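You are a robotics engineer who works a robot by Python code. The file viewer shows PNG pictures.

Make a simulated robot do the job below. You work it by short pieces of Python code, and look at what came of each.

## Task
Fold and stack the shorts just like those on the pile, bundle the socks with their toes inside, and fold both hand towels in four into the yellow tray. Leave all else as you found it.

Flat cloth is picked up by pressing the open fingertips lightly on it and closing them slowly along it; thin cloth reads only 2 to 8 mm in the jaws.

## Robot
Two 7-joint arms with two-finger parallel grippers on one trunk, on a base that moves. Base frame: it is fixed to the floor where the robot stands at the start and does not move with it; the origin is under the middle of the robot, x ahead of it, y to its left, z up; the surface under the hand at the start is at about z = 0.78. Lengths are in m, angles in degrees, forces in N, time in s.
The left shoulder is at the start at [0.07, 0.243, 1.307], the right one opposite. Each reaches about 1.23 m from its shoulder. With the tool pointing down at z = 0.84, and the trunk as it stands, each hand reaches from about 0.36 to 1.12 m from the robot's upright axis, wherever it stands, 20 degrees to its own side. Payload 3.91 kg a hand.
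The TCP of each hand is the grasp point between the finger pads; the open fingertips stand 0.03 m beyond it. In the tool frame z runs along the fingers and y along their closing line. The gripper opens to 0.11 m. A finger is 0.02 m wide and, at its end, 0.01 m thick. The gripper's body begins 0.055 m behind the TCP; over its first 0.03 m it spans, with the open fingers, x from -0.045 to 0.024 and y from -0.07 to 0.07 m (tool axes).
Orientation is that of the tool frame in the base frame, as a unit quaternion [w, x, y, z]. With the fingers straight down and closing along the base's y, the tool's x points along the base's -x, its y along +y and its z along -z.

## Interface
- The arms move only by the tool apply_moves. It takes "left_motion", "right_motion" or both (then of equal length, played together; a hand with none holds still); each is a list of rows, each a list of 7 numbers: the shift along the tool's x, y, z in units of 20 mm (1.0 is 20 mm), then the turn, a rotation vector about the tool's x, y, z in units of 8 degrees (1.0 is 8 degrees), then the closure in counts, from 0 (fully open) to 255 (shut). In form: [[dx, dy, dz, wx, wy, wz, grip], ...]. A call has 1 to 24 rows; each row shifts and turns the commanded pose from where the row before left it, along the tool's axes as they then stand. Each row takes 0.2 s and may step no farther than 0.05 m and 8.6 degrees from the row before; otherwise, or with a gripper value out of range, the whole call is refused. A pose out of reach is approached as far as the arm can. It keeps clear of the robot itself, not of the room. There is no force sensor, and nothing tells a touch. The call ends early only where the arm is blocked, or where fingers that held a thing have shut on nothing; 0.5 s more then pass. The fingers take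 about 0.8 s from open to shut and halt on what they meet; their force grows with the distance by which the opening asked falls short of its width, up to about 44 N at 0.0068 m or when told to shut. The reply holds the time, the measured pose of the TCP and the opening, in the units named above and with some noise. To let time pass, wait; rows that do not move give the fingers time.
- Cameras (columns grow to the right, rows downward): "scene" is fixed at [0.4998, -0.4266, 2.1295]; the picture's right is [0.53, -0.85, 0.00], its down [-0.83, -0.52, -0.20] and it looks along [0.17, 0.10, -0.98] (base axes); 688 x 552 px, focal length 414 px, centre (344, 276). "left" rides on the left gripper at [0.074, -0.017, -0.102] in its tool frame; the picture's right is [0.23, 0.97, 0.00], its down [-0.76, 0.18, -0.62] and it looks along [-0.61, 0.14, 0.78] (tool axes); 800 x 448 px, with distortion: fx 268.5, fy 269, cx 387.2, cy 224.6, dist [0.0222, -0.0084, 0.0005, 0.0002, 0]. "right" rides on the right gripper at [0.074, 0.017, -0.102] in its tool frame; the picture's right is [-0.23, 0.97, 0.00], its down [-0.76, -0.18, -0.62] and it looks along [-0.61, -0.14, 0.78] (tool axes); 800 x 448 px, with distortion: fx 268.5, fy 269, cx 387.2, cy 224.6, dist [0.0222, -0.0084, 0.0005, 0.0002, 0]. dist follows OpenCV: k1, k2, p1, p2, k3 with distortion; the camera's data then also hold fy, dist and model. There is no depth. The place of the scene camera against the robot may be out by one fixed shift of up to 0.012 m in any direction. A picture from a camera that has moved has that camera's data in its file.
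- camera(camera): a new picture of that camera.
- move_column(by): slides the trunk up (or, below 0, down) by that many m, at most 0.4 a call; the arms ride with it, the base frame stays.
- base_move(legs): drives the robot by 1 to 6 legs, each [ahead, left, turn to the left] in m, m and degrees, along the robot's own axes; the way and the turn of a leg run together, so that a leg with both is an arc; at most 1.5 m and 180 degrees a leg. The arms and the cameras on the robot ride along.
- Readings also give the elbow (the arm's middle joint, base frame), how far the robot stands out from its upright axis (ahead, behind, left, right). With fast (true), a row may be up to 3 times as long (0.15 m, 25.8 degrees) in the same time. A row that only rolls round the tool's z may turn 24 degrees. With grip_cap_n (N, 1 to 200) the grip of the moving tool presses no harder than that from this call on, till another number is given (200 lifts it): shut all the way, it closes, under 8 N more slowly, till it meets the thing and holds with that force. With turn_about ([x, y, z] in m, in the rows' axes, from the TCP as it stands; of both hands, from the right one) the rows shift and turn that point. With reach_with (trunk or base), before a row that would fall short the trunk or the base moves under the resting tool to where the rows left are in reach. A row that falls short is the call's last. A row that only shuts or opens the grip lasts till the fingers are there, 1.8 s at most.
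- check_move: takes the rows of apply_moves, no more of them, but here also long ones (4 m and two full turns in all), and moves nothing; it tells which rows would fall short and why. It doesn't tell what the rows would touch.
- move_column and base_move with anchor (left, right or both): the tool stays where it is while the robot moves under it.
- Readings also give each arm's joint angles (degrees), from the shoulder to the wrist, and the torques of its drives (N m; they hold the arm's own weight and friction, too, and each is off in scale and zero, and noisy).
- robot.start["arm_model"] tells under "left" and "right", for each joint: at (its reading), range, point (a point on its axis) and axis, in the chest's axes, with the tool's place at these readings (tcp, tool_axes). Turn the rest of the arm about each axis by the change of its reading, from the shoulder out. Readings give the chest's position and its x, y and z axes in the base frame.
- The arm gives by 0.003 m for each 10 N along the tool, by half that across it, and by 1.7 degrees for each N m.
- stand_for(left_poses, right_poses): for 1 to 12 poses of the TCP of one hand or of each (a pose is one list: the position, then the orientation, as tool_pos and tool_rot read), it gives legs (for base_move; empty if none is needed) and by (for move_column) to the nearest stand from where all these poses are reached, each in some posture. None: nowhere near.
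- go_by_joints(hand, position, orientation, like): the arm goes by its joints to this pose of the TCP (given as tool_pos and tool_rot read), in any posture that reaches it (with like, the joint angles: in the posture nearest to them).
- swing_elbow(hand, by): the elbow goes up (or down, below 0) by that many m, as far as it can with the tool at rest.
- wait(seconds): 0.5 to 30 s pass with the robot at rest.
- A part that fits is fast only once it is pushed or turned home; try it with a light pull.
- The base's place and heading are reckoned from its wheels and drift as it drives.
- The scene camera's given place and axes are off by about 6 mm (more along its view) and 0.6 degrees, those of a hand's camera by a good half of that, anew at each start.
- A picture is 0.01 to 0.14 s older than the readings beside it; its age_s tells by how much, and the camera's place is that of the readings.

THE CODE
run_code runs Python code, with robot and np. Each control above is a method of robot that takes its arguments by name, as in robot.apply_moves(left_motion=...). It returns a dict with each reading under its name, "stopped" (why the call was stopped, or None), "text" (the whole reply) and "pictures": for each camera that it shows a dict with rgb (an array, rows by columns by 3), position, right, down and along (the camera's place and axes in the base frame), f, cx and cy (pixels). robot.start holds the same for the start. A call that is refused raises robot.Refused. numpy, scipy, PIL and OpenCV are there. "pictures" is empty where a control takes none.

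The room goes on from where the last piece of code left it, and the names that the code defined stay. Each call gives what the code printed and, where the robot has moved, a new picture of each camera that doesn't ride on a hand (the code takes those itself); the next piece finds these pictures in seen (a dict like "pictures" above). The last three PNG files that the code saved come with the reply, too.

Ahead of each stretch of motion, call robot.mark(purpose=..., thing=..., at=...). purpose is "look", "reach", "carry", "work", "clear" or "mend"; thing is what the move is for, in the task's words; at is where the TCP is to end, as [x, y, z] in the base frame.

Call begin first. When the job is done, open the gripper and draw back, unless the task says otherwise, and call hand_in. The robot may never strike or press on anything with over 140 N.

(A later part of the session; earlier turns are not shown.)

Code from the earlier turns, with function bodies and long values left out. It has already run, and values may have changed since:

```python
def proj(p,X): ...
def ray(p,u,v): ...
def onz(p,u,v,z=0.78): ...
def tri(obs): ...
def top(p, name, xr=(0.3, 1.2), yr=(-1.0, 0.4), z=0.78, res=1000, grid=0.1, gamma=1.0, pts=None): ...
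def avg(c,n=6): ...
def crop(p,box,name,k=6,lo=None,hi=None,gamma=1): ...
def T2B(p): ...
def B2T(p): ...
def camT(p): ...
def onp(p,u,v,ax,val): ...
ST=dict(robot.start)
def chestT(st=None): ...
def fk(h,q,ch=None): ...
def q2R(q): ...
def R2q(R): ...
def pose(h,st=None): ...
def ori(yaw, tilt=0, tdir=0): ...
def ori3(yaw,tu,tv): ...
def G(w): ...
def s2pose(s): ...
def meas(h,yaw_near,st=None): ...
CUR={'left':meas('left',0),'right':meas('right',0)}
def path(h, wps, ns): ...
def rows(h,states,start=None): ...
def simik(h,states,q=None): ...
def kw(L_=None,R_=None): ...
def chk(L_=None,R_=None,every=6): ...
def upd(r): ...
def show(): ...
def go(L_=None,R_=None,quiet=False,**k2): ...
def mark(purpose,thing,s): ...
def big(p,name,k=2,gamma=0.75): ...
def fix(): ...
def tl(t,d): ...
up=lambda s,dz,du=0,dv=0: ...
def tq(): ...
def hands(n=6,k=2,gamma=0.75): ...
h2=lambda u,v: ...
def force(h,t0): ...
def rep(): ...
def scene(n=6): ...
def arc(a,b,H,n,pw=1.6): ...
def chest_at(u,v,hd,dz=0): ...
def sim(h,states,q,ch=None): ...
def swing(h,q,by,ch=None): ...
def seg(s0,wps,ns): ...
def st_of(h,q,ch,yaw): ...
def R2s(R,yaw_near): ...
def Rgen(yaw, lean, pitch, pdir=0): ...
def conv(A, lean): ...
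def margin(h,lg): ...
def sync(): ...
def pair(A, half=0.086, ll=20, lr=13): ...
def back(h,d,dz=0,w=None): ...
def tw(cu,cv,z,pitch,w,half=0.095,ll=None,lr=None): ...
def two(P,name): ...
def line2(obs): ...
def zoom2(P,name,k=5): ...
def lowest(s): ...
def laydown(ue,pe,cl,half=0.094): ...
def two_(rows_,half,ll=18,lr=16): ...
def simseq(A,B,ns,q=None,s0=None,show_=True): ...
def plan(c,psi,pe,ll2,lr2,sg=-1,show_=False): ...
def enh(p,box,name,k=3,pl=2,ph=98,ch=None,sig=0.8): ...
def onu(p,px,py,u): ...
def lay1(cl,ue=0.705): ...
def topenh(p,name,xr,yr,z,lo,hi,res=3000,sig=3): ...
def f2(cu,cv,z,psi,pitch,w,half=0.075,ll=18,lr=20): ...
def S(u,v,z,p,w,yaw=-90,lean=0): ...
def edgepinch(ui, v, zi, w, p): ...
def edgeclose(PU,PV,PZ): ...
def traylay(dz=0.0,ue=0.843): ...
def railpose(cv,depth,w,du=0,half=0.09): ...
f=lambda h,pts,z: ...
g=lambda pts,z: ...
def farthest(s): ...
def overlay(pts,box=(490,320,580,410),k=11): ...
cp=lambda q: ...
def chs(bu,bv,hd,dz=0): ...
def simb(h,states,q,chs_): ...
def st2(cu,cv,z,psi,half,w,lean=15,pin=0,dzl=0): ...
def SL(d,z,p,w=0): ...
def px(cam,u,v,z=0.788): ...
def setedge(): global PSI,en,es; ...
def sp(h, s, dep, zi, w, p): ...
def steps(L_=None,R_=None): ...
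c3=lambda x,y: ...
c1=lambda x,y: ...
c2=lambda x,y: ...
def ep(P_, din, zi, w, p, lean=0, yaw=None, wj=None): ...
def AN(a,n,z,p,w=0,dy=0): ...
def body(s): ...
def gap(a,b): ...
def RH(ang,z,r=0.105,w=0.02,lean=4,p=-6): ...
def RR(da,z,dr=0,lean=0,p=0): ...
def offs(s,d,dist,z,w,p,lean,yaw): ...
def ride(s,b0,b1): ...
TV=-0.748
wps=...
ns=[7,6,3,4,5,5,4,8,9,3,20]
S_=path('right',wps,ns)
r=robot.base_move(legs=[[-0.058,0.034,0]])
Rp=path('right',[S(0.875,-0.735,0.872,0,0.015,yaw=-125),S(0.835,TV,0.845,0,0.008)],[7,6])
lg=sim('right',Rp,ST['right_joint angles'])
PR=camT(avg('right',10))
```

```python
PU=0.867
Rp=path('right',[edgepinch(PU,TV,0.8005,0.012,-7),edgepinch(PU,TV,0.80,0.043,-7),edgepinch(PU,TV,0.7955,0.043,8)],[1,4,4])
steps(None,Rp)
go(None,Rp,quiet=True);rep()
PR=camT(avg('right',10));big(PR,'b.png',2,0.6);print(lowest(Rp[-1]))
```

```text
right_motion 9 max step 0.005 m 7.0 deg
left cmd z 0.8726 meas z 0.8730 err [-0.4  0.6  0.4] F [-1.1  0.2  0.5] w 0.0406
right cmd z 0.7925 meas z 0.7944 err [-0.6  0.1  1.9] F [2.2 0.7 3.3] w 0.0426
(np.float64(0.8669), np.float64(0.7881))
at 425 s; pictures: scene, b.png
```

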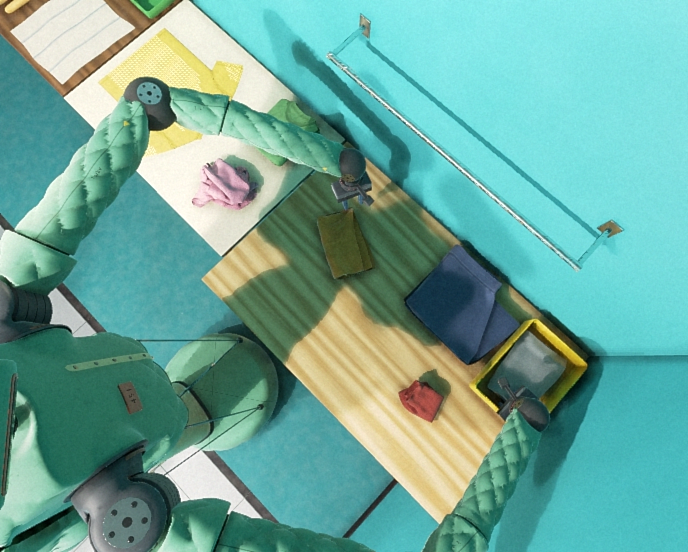

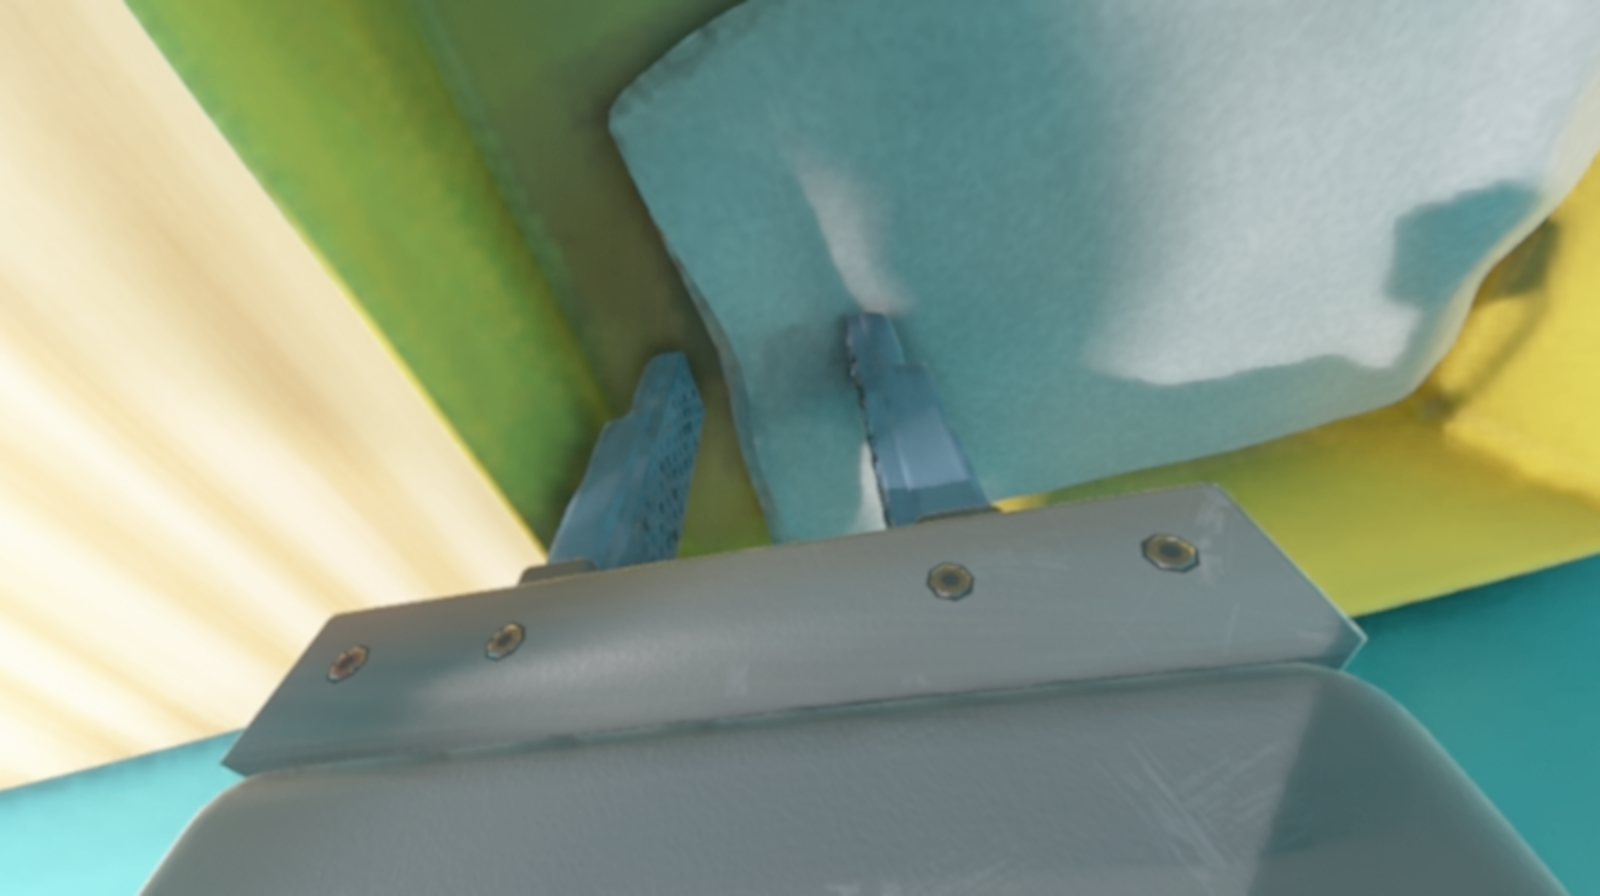

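```python
ws=[0.04,0.035,0.03,0.025,0.02,0.016,0.012,0.008,0.004,0.0];ps=[9,10,11,12,12.5,12.5,12.5,12.5,12.5,12.5]
C_=[]
for w,p_ in zip(ws,ps):
    s=edgepinch(PU,TV,0.7945,max(w+0.003,0.01),p_);s[6]=w;C_.append(s)
r=go(None,np.array(C_),quiet=True);rep()
PR=camT(avg('right',10));big(PR,'b.png',2,0.6)
```

```text
left cmd z 0.8726 meas z 0.8727 err [-0.1  0.2  0.1] F [-0.2 -0.2 -0.6] w 0.0406
right cmd z 0.7934 meas z 0.7957 err [-0.8 -0.5  2.3] F [ 4.2 -0.3  3.3] w 0.0098
at 427 s; pictures: scene, b.png
```

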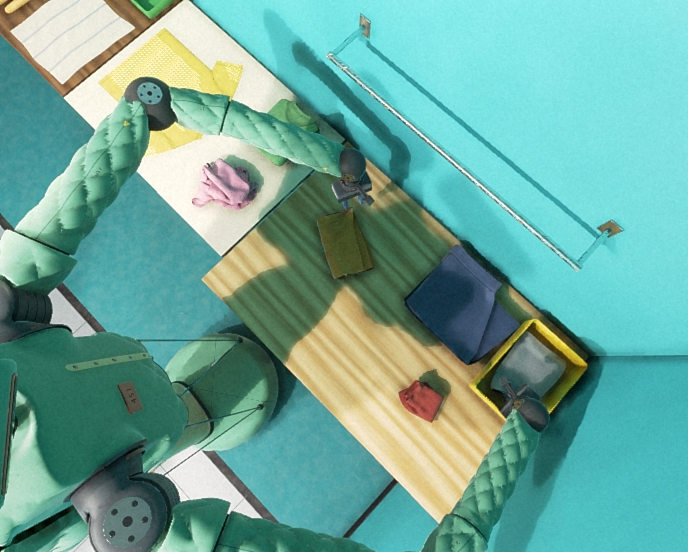

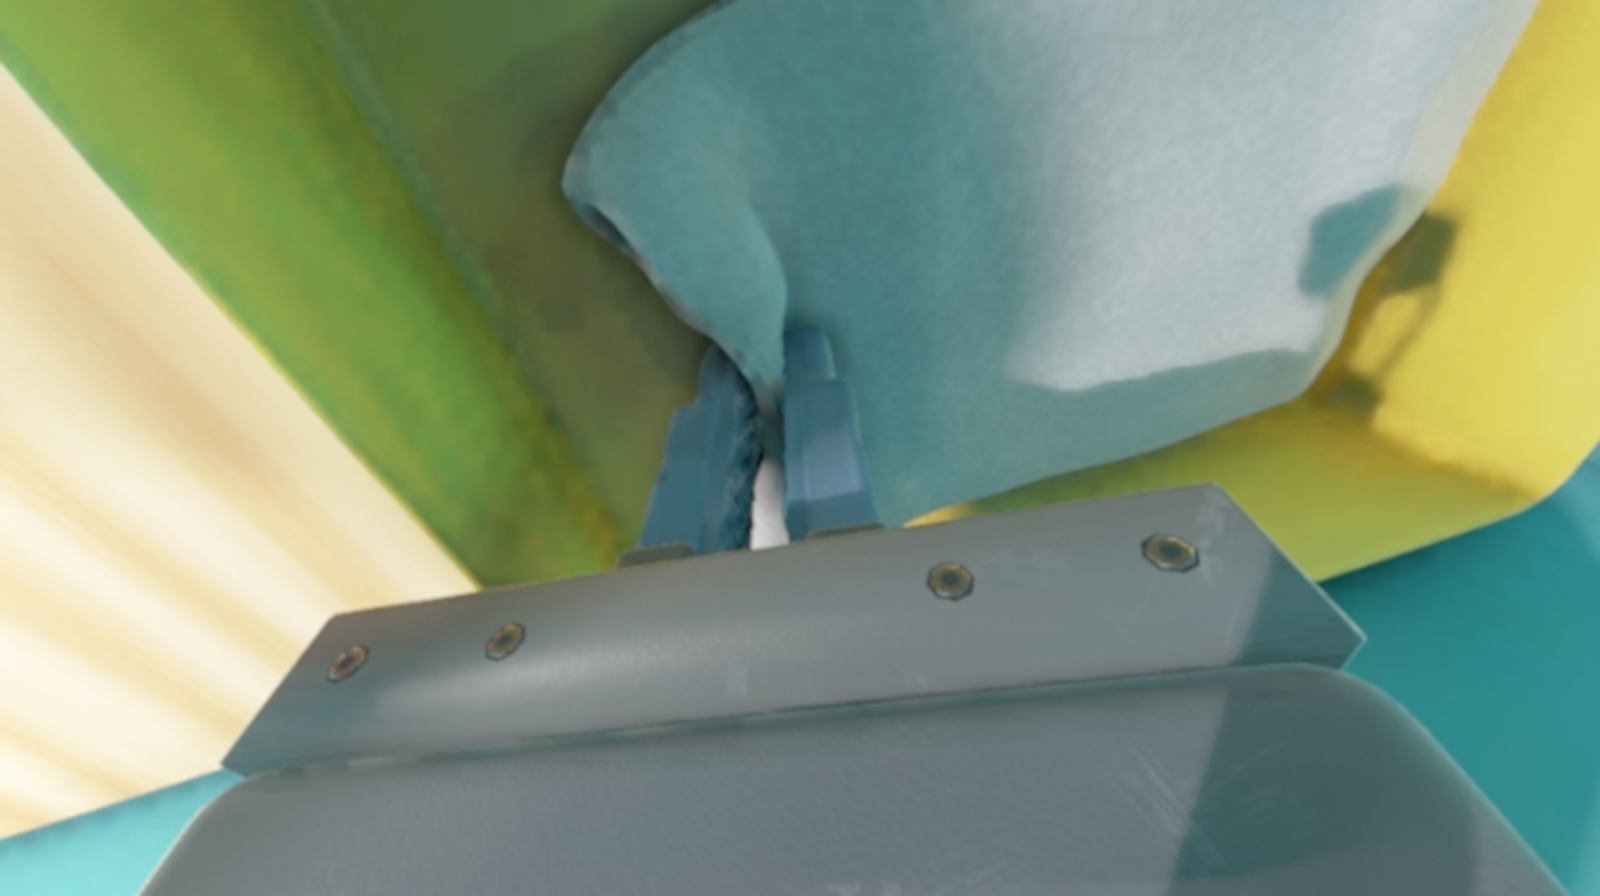

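```python
A_=path('right',[S(0.872,TV,0.83,10,0),S(0.905,TV,0.90,8,0),S(0.94,TV,1.0,6,0),S(0.935,TV,1.125,4,0)],[3,4,4,5])
steps(None,A_);print(margin('right',sim('right',A_,ST['right_joint angles'])))
mark('mend','grey hand towel',S(0.615,-0.22,1.06,-6,0,yaw=0))
go(None,A_)
PR=camT(avg('right',6));big(PR,'a.png',2,0.6)
B_=path('right',[S(0.82,-0.55,1.135,2,0,yaw=-62),S(0.66,-0.32,1.10,-3,0,yaw=-18),S(0.615,-0.23,1.06,-6,0,yaw=0)],[7,9,5])
steps(None,B_);lg=sim('right',B_,ST['right_joint angles']);print(margin('right',lg));print(robot.check_move(**kw(None,B_))['text'])
```

```text
right_motion 16 max step 0.028 m 0.9 deg
margin [73. 74. 46. 50. 79. 29. 76.] elbow zmin 1.22 vmin -0.69 err 0.000 maxdq 2
left tip [ 0.9469  0.0169  0.8728 66.3578 -3.4314 -7.4001  0.0406] err mm [-0.2  0.4  0.2] elbow [0.67 0.42 1.28] q [  89.   28. -111.   80.  -80.   64.  -59.]
right tip [  0.9358  -0.7485   1.1258 -89.9792   3.9009   0.0917   0.009 ] err mm [ 0.8 -0.5  0.8] elbow [ 0.41 -0.67  1.35] q [  98.   53. -100.   55.  -84.   86.  -94.]
right_motion 21 max step 0.034 m 5.3 deg
margin [69. 75. 45. 14. 72. 26. 64.] elbow zmin 1.35 vmin -0.72 err 0.000 maxdq 6
every row is in reach
at 432 s; pictures: scene, a.png
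```

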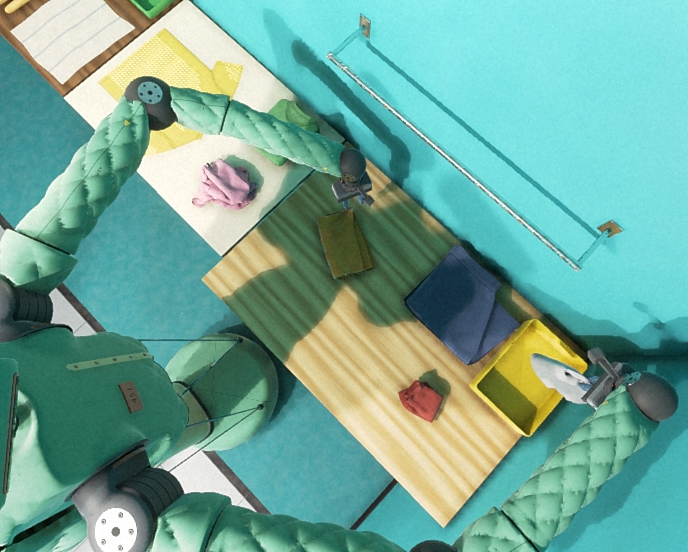

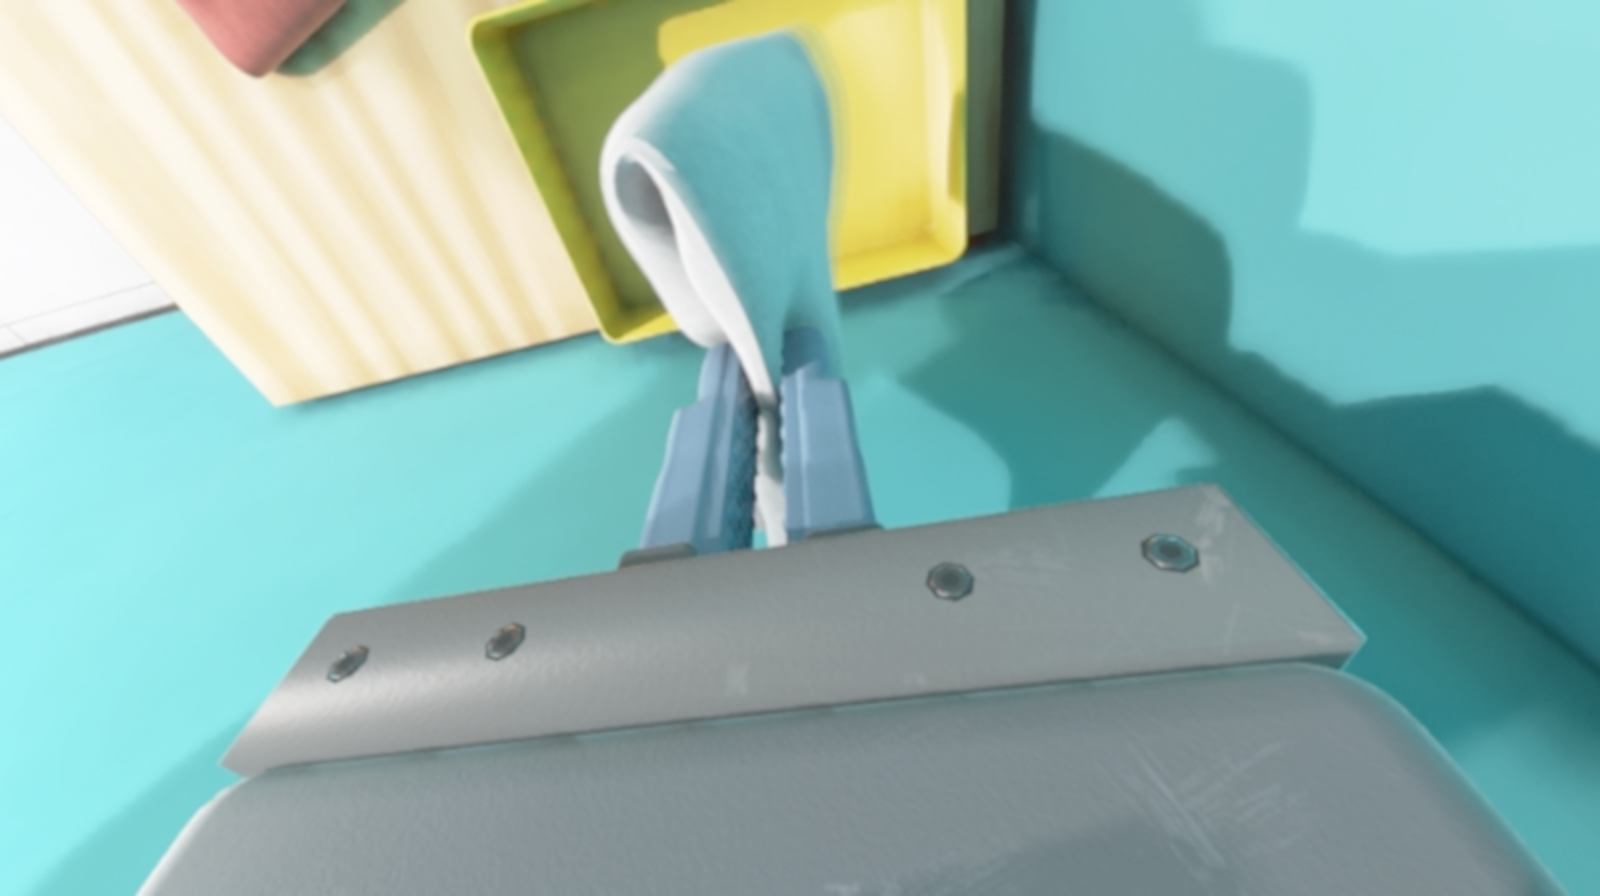

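```python
go(None,B_)
p=scene(6);PR=camT(avg('right',6));big(PR,'a.png',2,0.6)
def SG(d,z,p,w=0): return S(0.62,0.10+d,z,p,w,yaw=0)
lay=path('right',[SG(-0.31,1.003,-10),SG(-0.245,0.972,-13),SG(-0.17,0.935,-15),SG(-0.097,0.882,-17),SG(-0.04,0.828,-18),SG(0,0.80,-18)],[3,4,4,5,4,4])
steps(None,lay);lg=sim('right',lay,ST['right_joint angles']);print(margin('right',lg));print(robot.check_move(**kw(None,lay))['text'])
```

```text
left tip [ 0.947   0.0167  0.8725 66.3578 -3.4314 -7.4001  0.0406] err mm [-0.   0.2 -0.1] elbow [0.67 0.42 1.28] q [  89.   27. -111.   79.  -80.   64.  -59.]
right tip [ 0.6158 -0.2304  1.0626 -0.2143 -0.0976 -5.658   0.0084] err mm [ 0.8 -0.4  2.6] elbow [ 0.42 -0.67  1.35] q [  99.   52. -102.  131.  -92.   88. -108.]
right_motion 24 max step 0.024 m 1.5 deg
margin [73. 29. 36. 15. 58. 25. 65.] elbow zmin 1.18 vmin -0.65 err 0.000 maxdq 3
every row is in reach
at 439 s; pictures: scene, a.png
```

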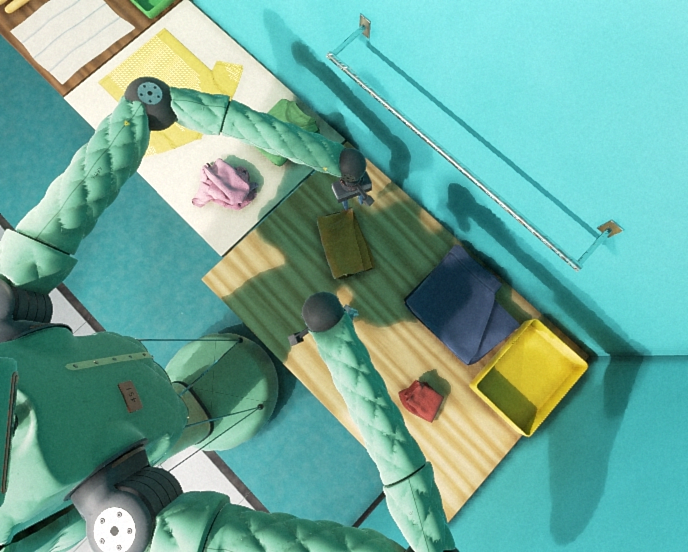

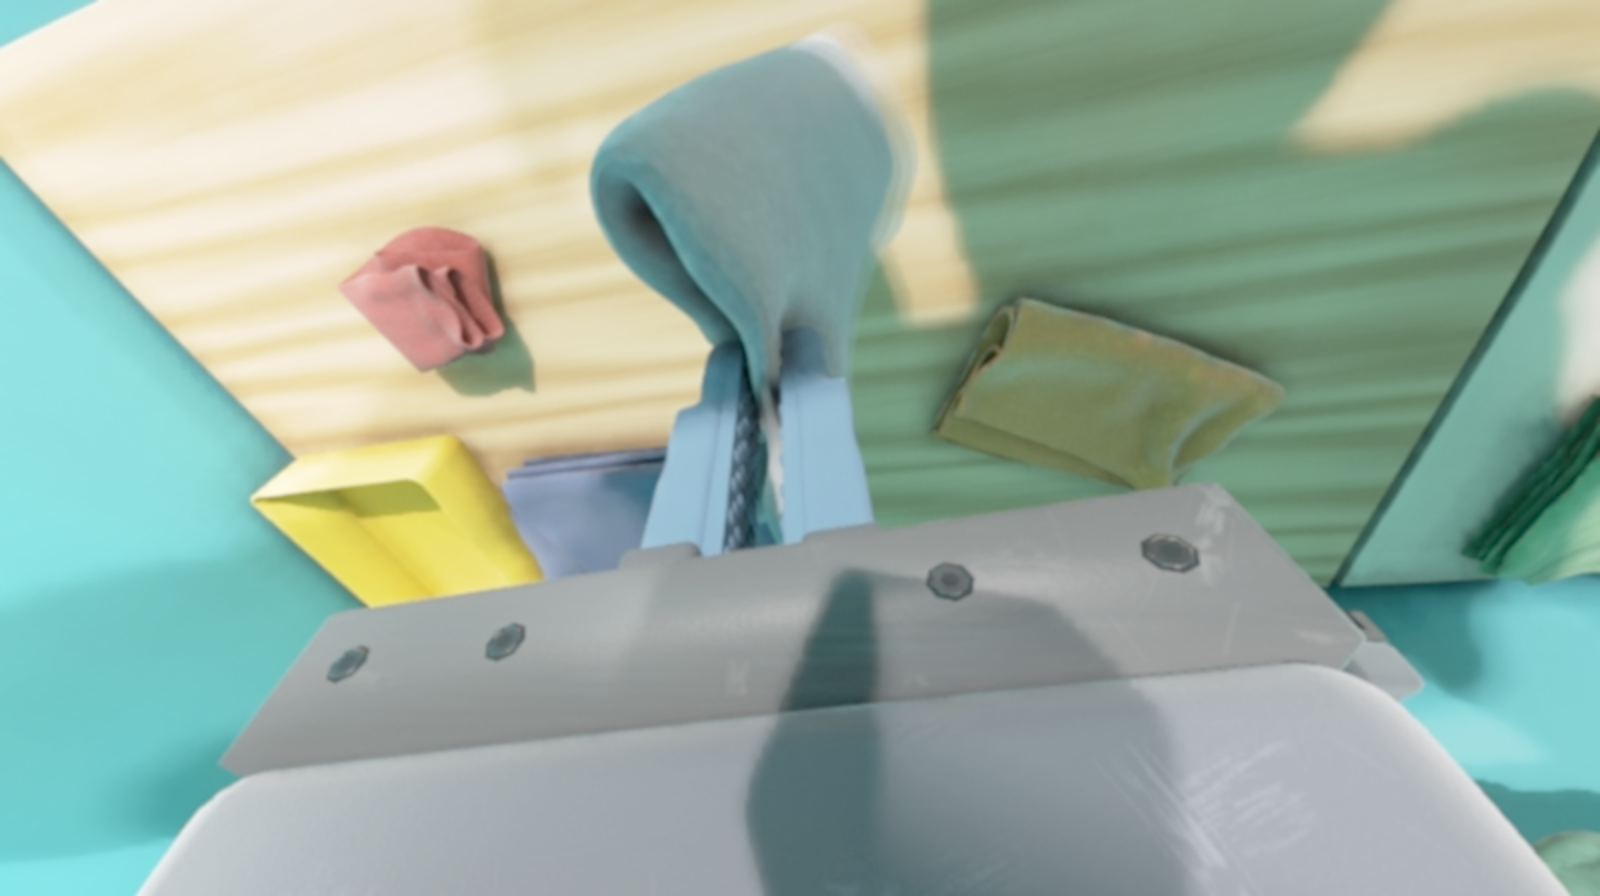

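```python
mark('mend','grey hand towel',lay[-1])
go(None,lay)
PR=camT(avg('right',10));big(PR,'a.png',2,0.6);p=scene(8)
top(PR,'t1.png',xr=(0.45,0.82),yr=(-0.22,0.16),z=0.795,res=2600,grid=0.05,gamma=0.6)
top(p,'t.png',xr=(0.45,0.82),yr=(-0.22,0.16),z=0.795,res=2600,grid=0.05,gamma=0.7);
```

```text
left tip [ 0.9471  0.0185  0.8724 66.3578 -3.52   -7.4724  0.0406] err mm [ 0.   2.  -0.2] elbow [0.67 0.42 1.28] q [  89.   27. -111.   79.  -80.   64.  -59.]
right tip [  0.6207   0.1024   0.8038  -0.0063  -0.2551 -18.1935   0.0084] err mm [0.7 2.4 3.8] elbow [ 0.62 -0.3   1.19] q [  79.    6. -111.  103. -105.   90.  -84.]
at 445 s; pictures: scene, a.png, t1.png, t.png
```

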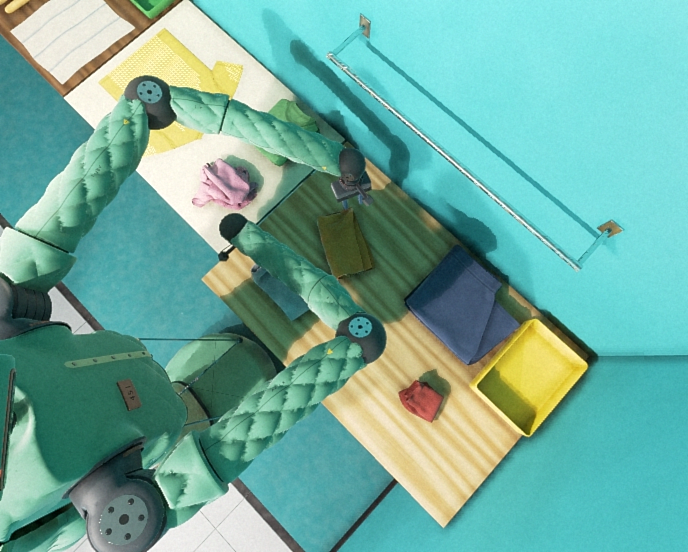

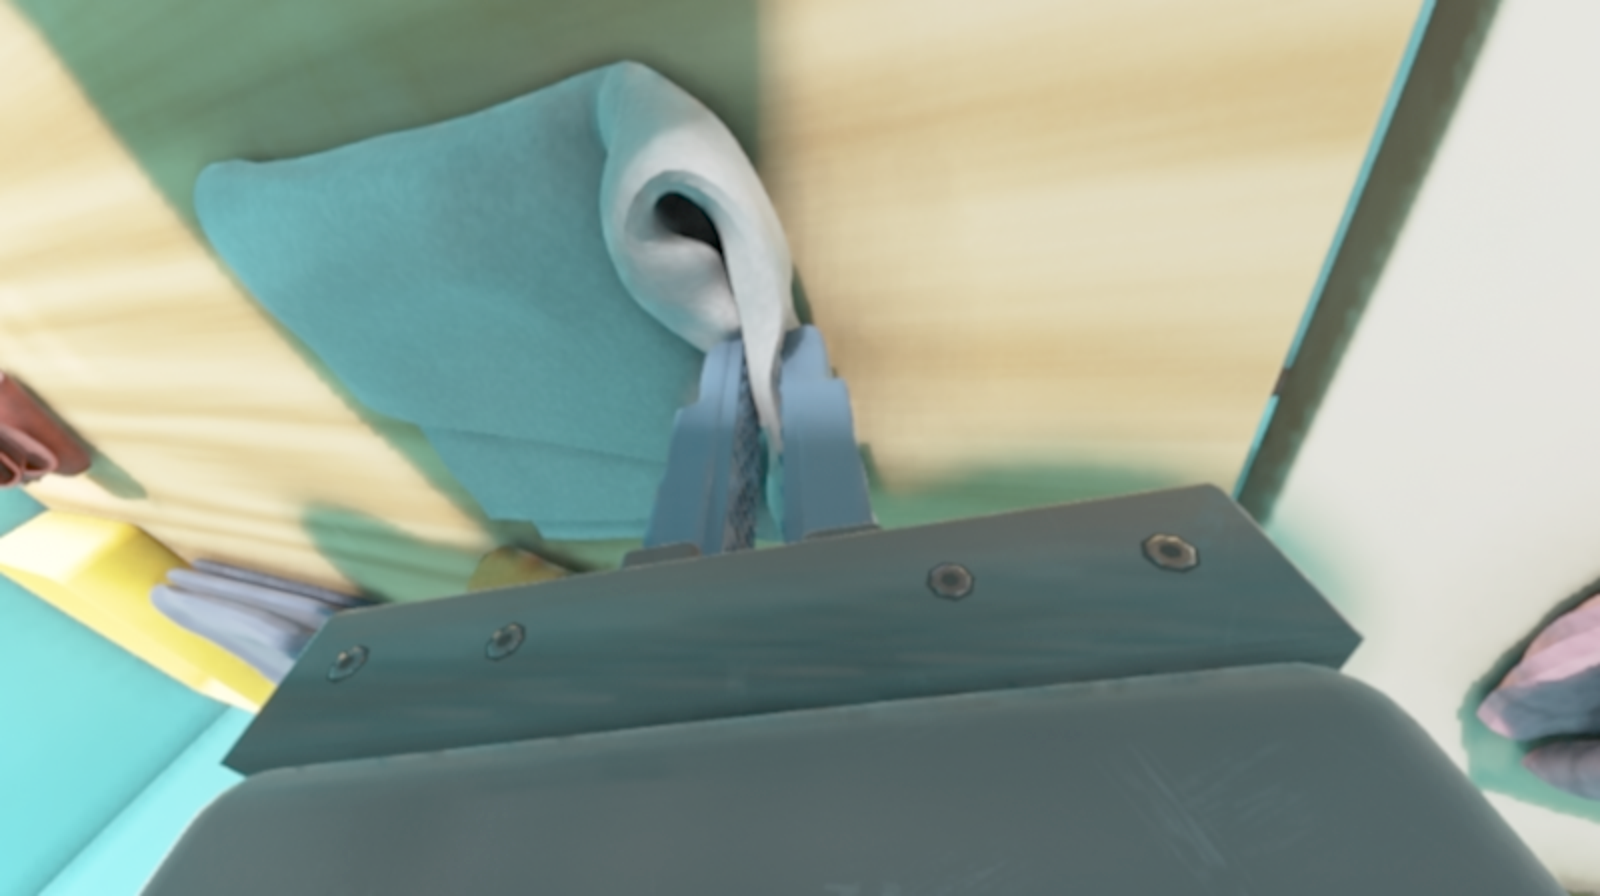

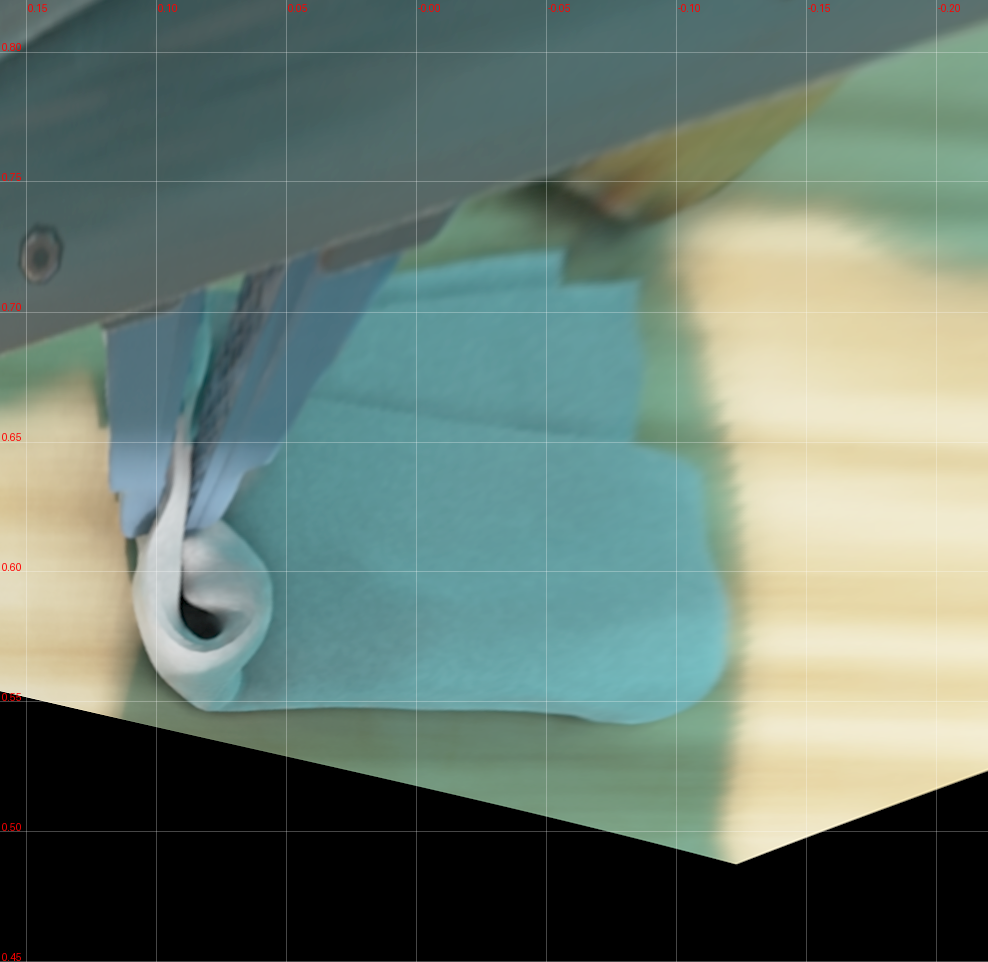

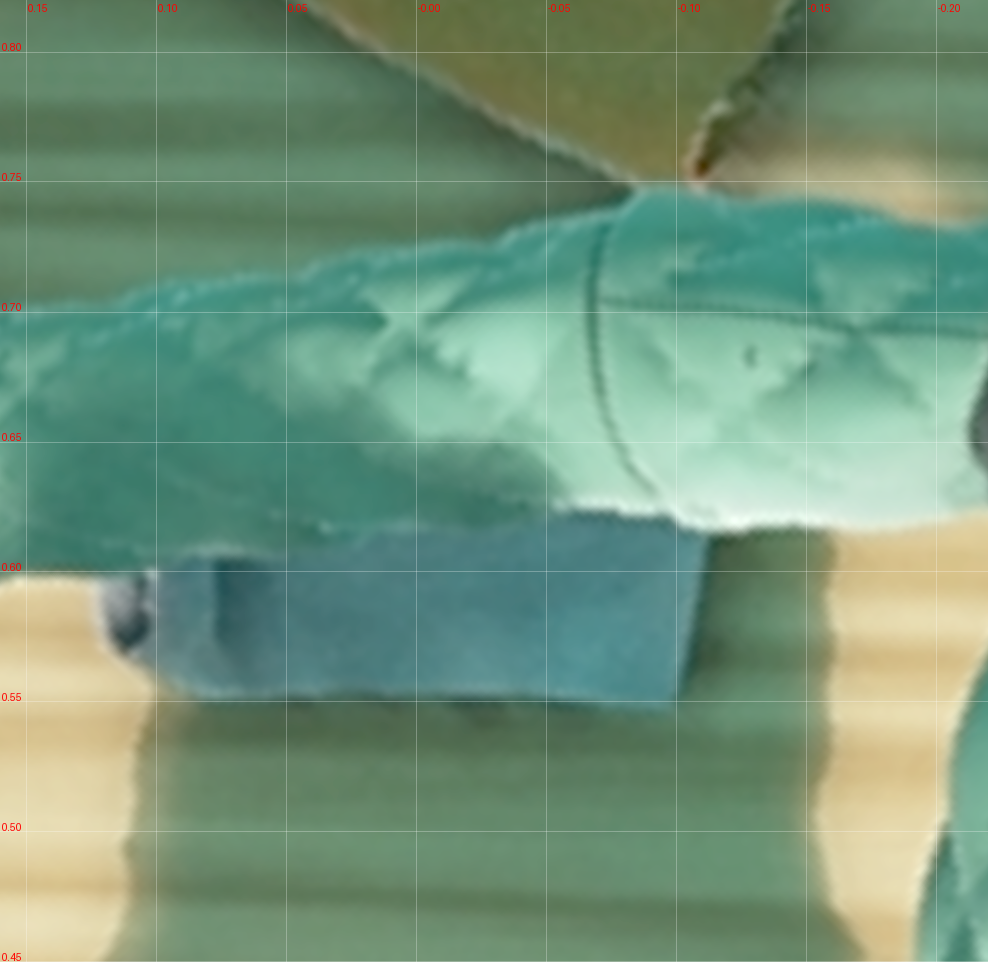

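```python
Rp=path('right',[SG(0.006,0.799,-16,0.03),SG(0.016,0.81,-14,0.036),SG(0.04,0.85,-8,0.04),S(0.635,0.08,0.90,0,0.045,yaw=-4)],[3,2,3,4])
steps(None,Rp)
mark('clear','grey hand towel',Rp[-1])
go(None,Rp,quiet=True);pr0=camT(avg('right',8));big(pr0,'a.png',2,0.6)
Rp=path('right',[S(0.645,-0.04,0.90,2,0.045,yaw=-6),S(0.645,-0.15,0.865,3,0.045,yaw=-8)],[4,5])
mark('reach','top corner of the grey hand towel',Rp[-1])
go(None,Rp)
PR=camT(avg('right',10));big(PR,'b.png',2,0.6);p=scene(8)
top(p,'t.png',xr=(0.45,0.82),yr=(-0.22,0.2),z=0.795,res=2400,grid=0.05,gamma=0.7);
```

```text
right_motion 12 max step 0.029 m 2.5 deg
left tip [ 0.9471  0.0168  0.8725 66.3578 -3.4314 -7.4001  0.0406] err mm [ 0.   0.3 -0.1] elbow [0.67 0.42 1.28] q [  89.   27. -111.   79.  -80.   64.  -59.]
right tip [ 0.6452 -0.1501  0.8669 -7.8558  0.1118  3.102   0.0434] err mm [ 0.2 -0.1  1.9] elbow [ 0.47 -0.61  1.23] q [  80.   44. -104.  121. -108.   73.  -98.]
at 451 s; pictures: scene, a.png, b.png, t.png
```

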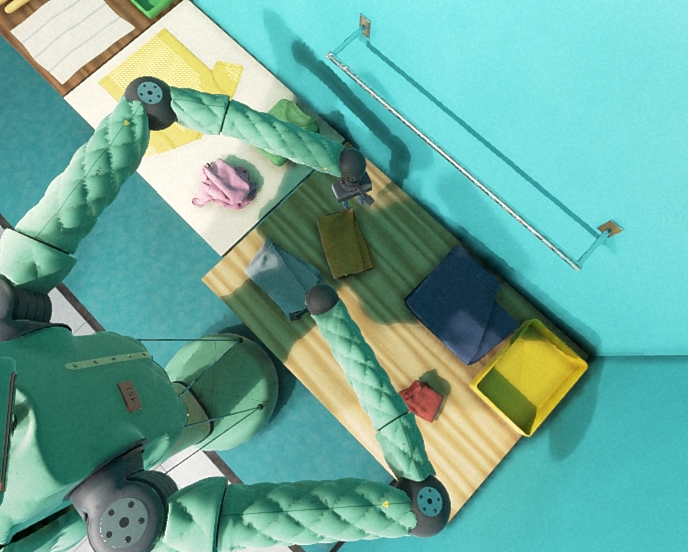

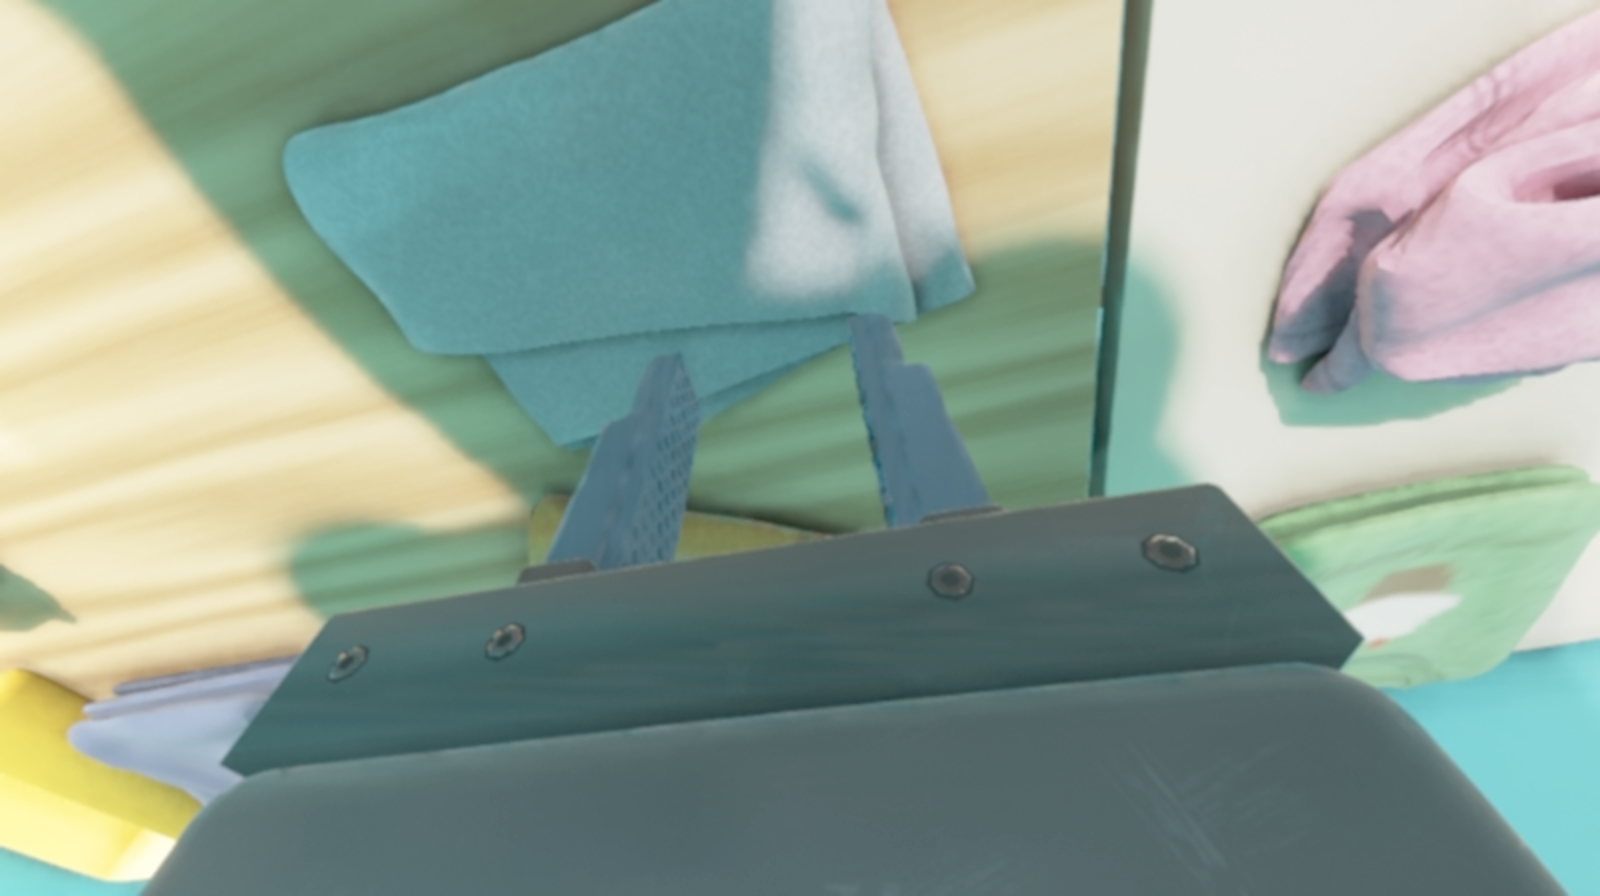

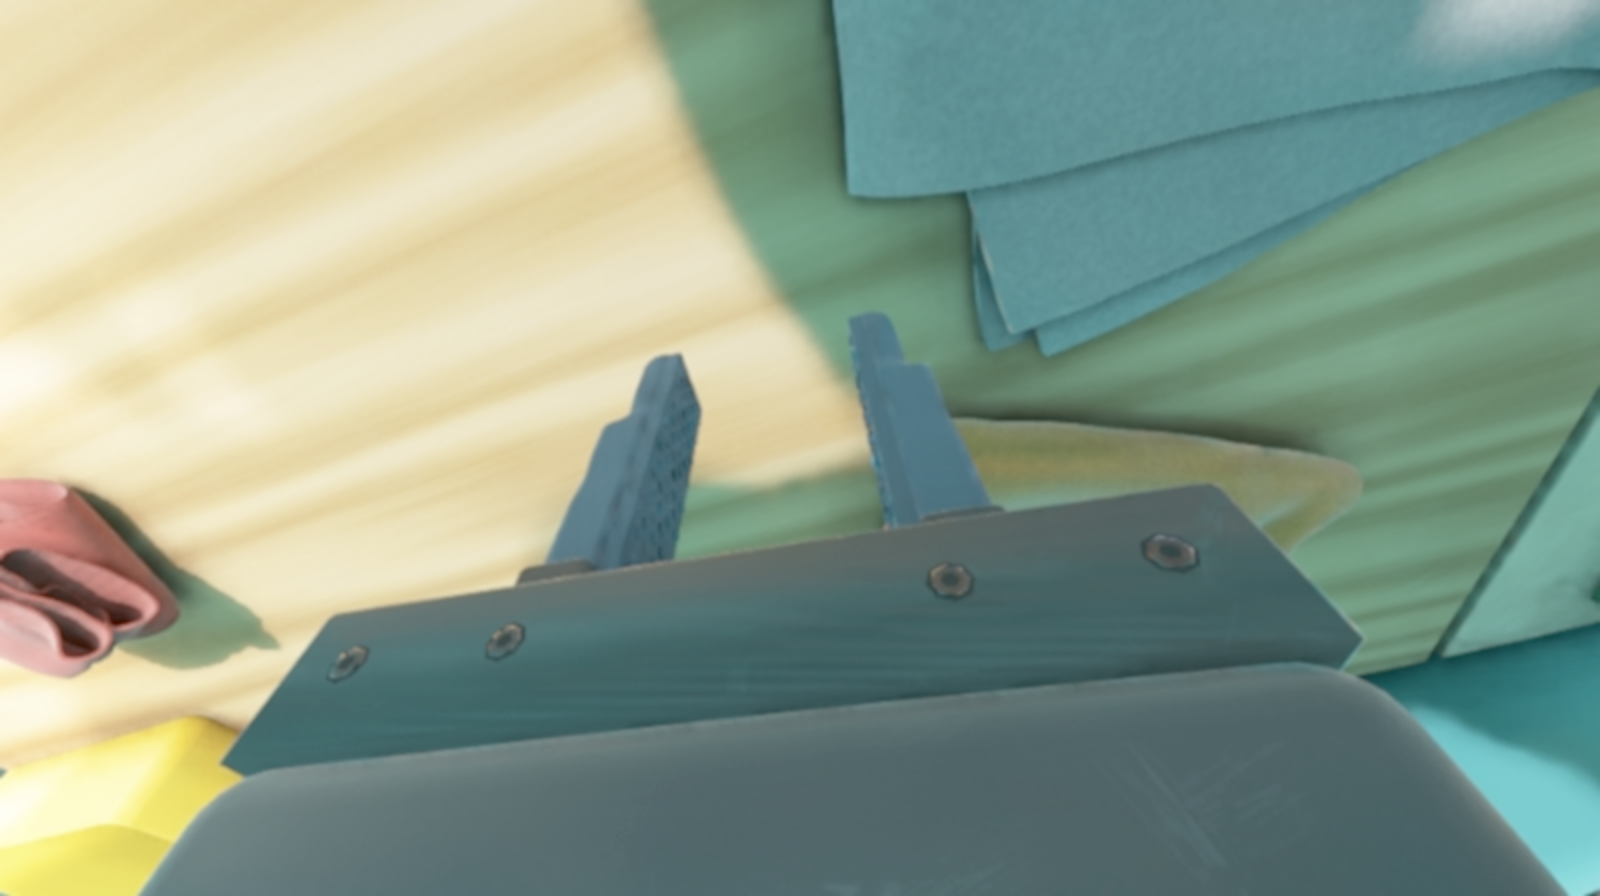

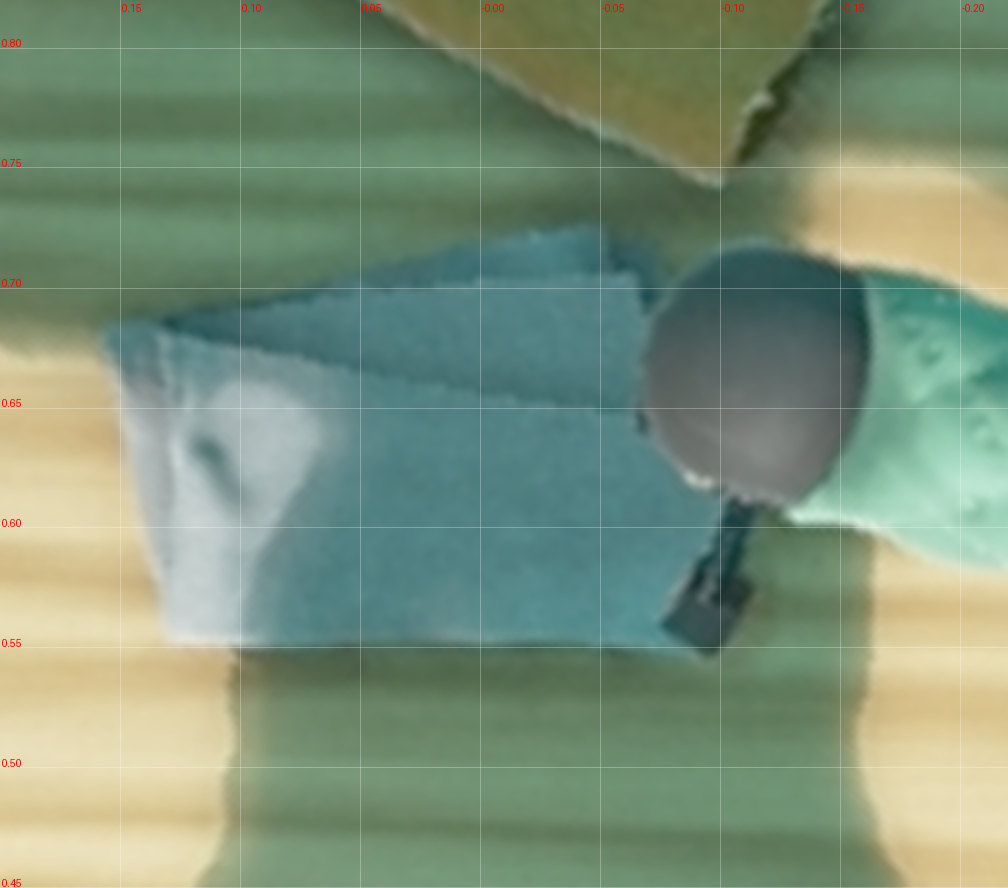

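```python
for n,a,z in [('A',(848,195),0.786),('L2',(1011,333),0.796),('L3',(1046,357),0.79),('L4',(991,351),0.785),('C',(968,191),0.793)]:
    print(n,onz(PR,a[0]/2,a[1]/2,z).round(4))
print("G'",onz(pr0,916/2,319/2,0.802).round(4),'G',onz(pr0,974/2,290/2,0.79).round(4),'A',onz(pr0,420/2,350/2,0.79).round(4))
top(PR,'t1.png',xr=(0.52,0.82),yr=(-0.2,0.14),z=0.79,res=3000,grid=0.02,gamma=0.6)
top(pr0,'t2.png',xr=(0.5,0.8),yr=(-0.14,0.2),z=0.798,res=3000,grid=0.02,gamma=0.6)
crop(PR,(400,60,640,200),'c.png',6,gamma=0.7);
```

```text
A [ 0.6325 -0.1116  0.786 ]
L2 [ 0.7074 -0.0633  0.796 ]
L3 [ 0.7295 -0.0477  0.79  ]
L4 [ 0.7201 -0.0692  0.785 ]
C [ 0.6456 -0.0713  0.793 ]
G' [0.6857 0.1317 0.802 ] G [0.6855 0.1612 0.79  ] A [ 0.6349 -0.108   0.79  ]
at 451 s; pictures: t1.png, t2.png, c.png
```

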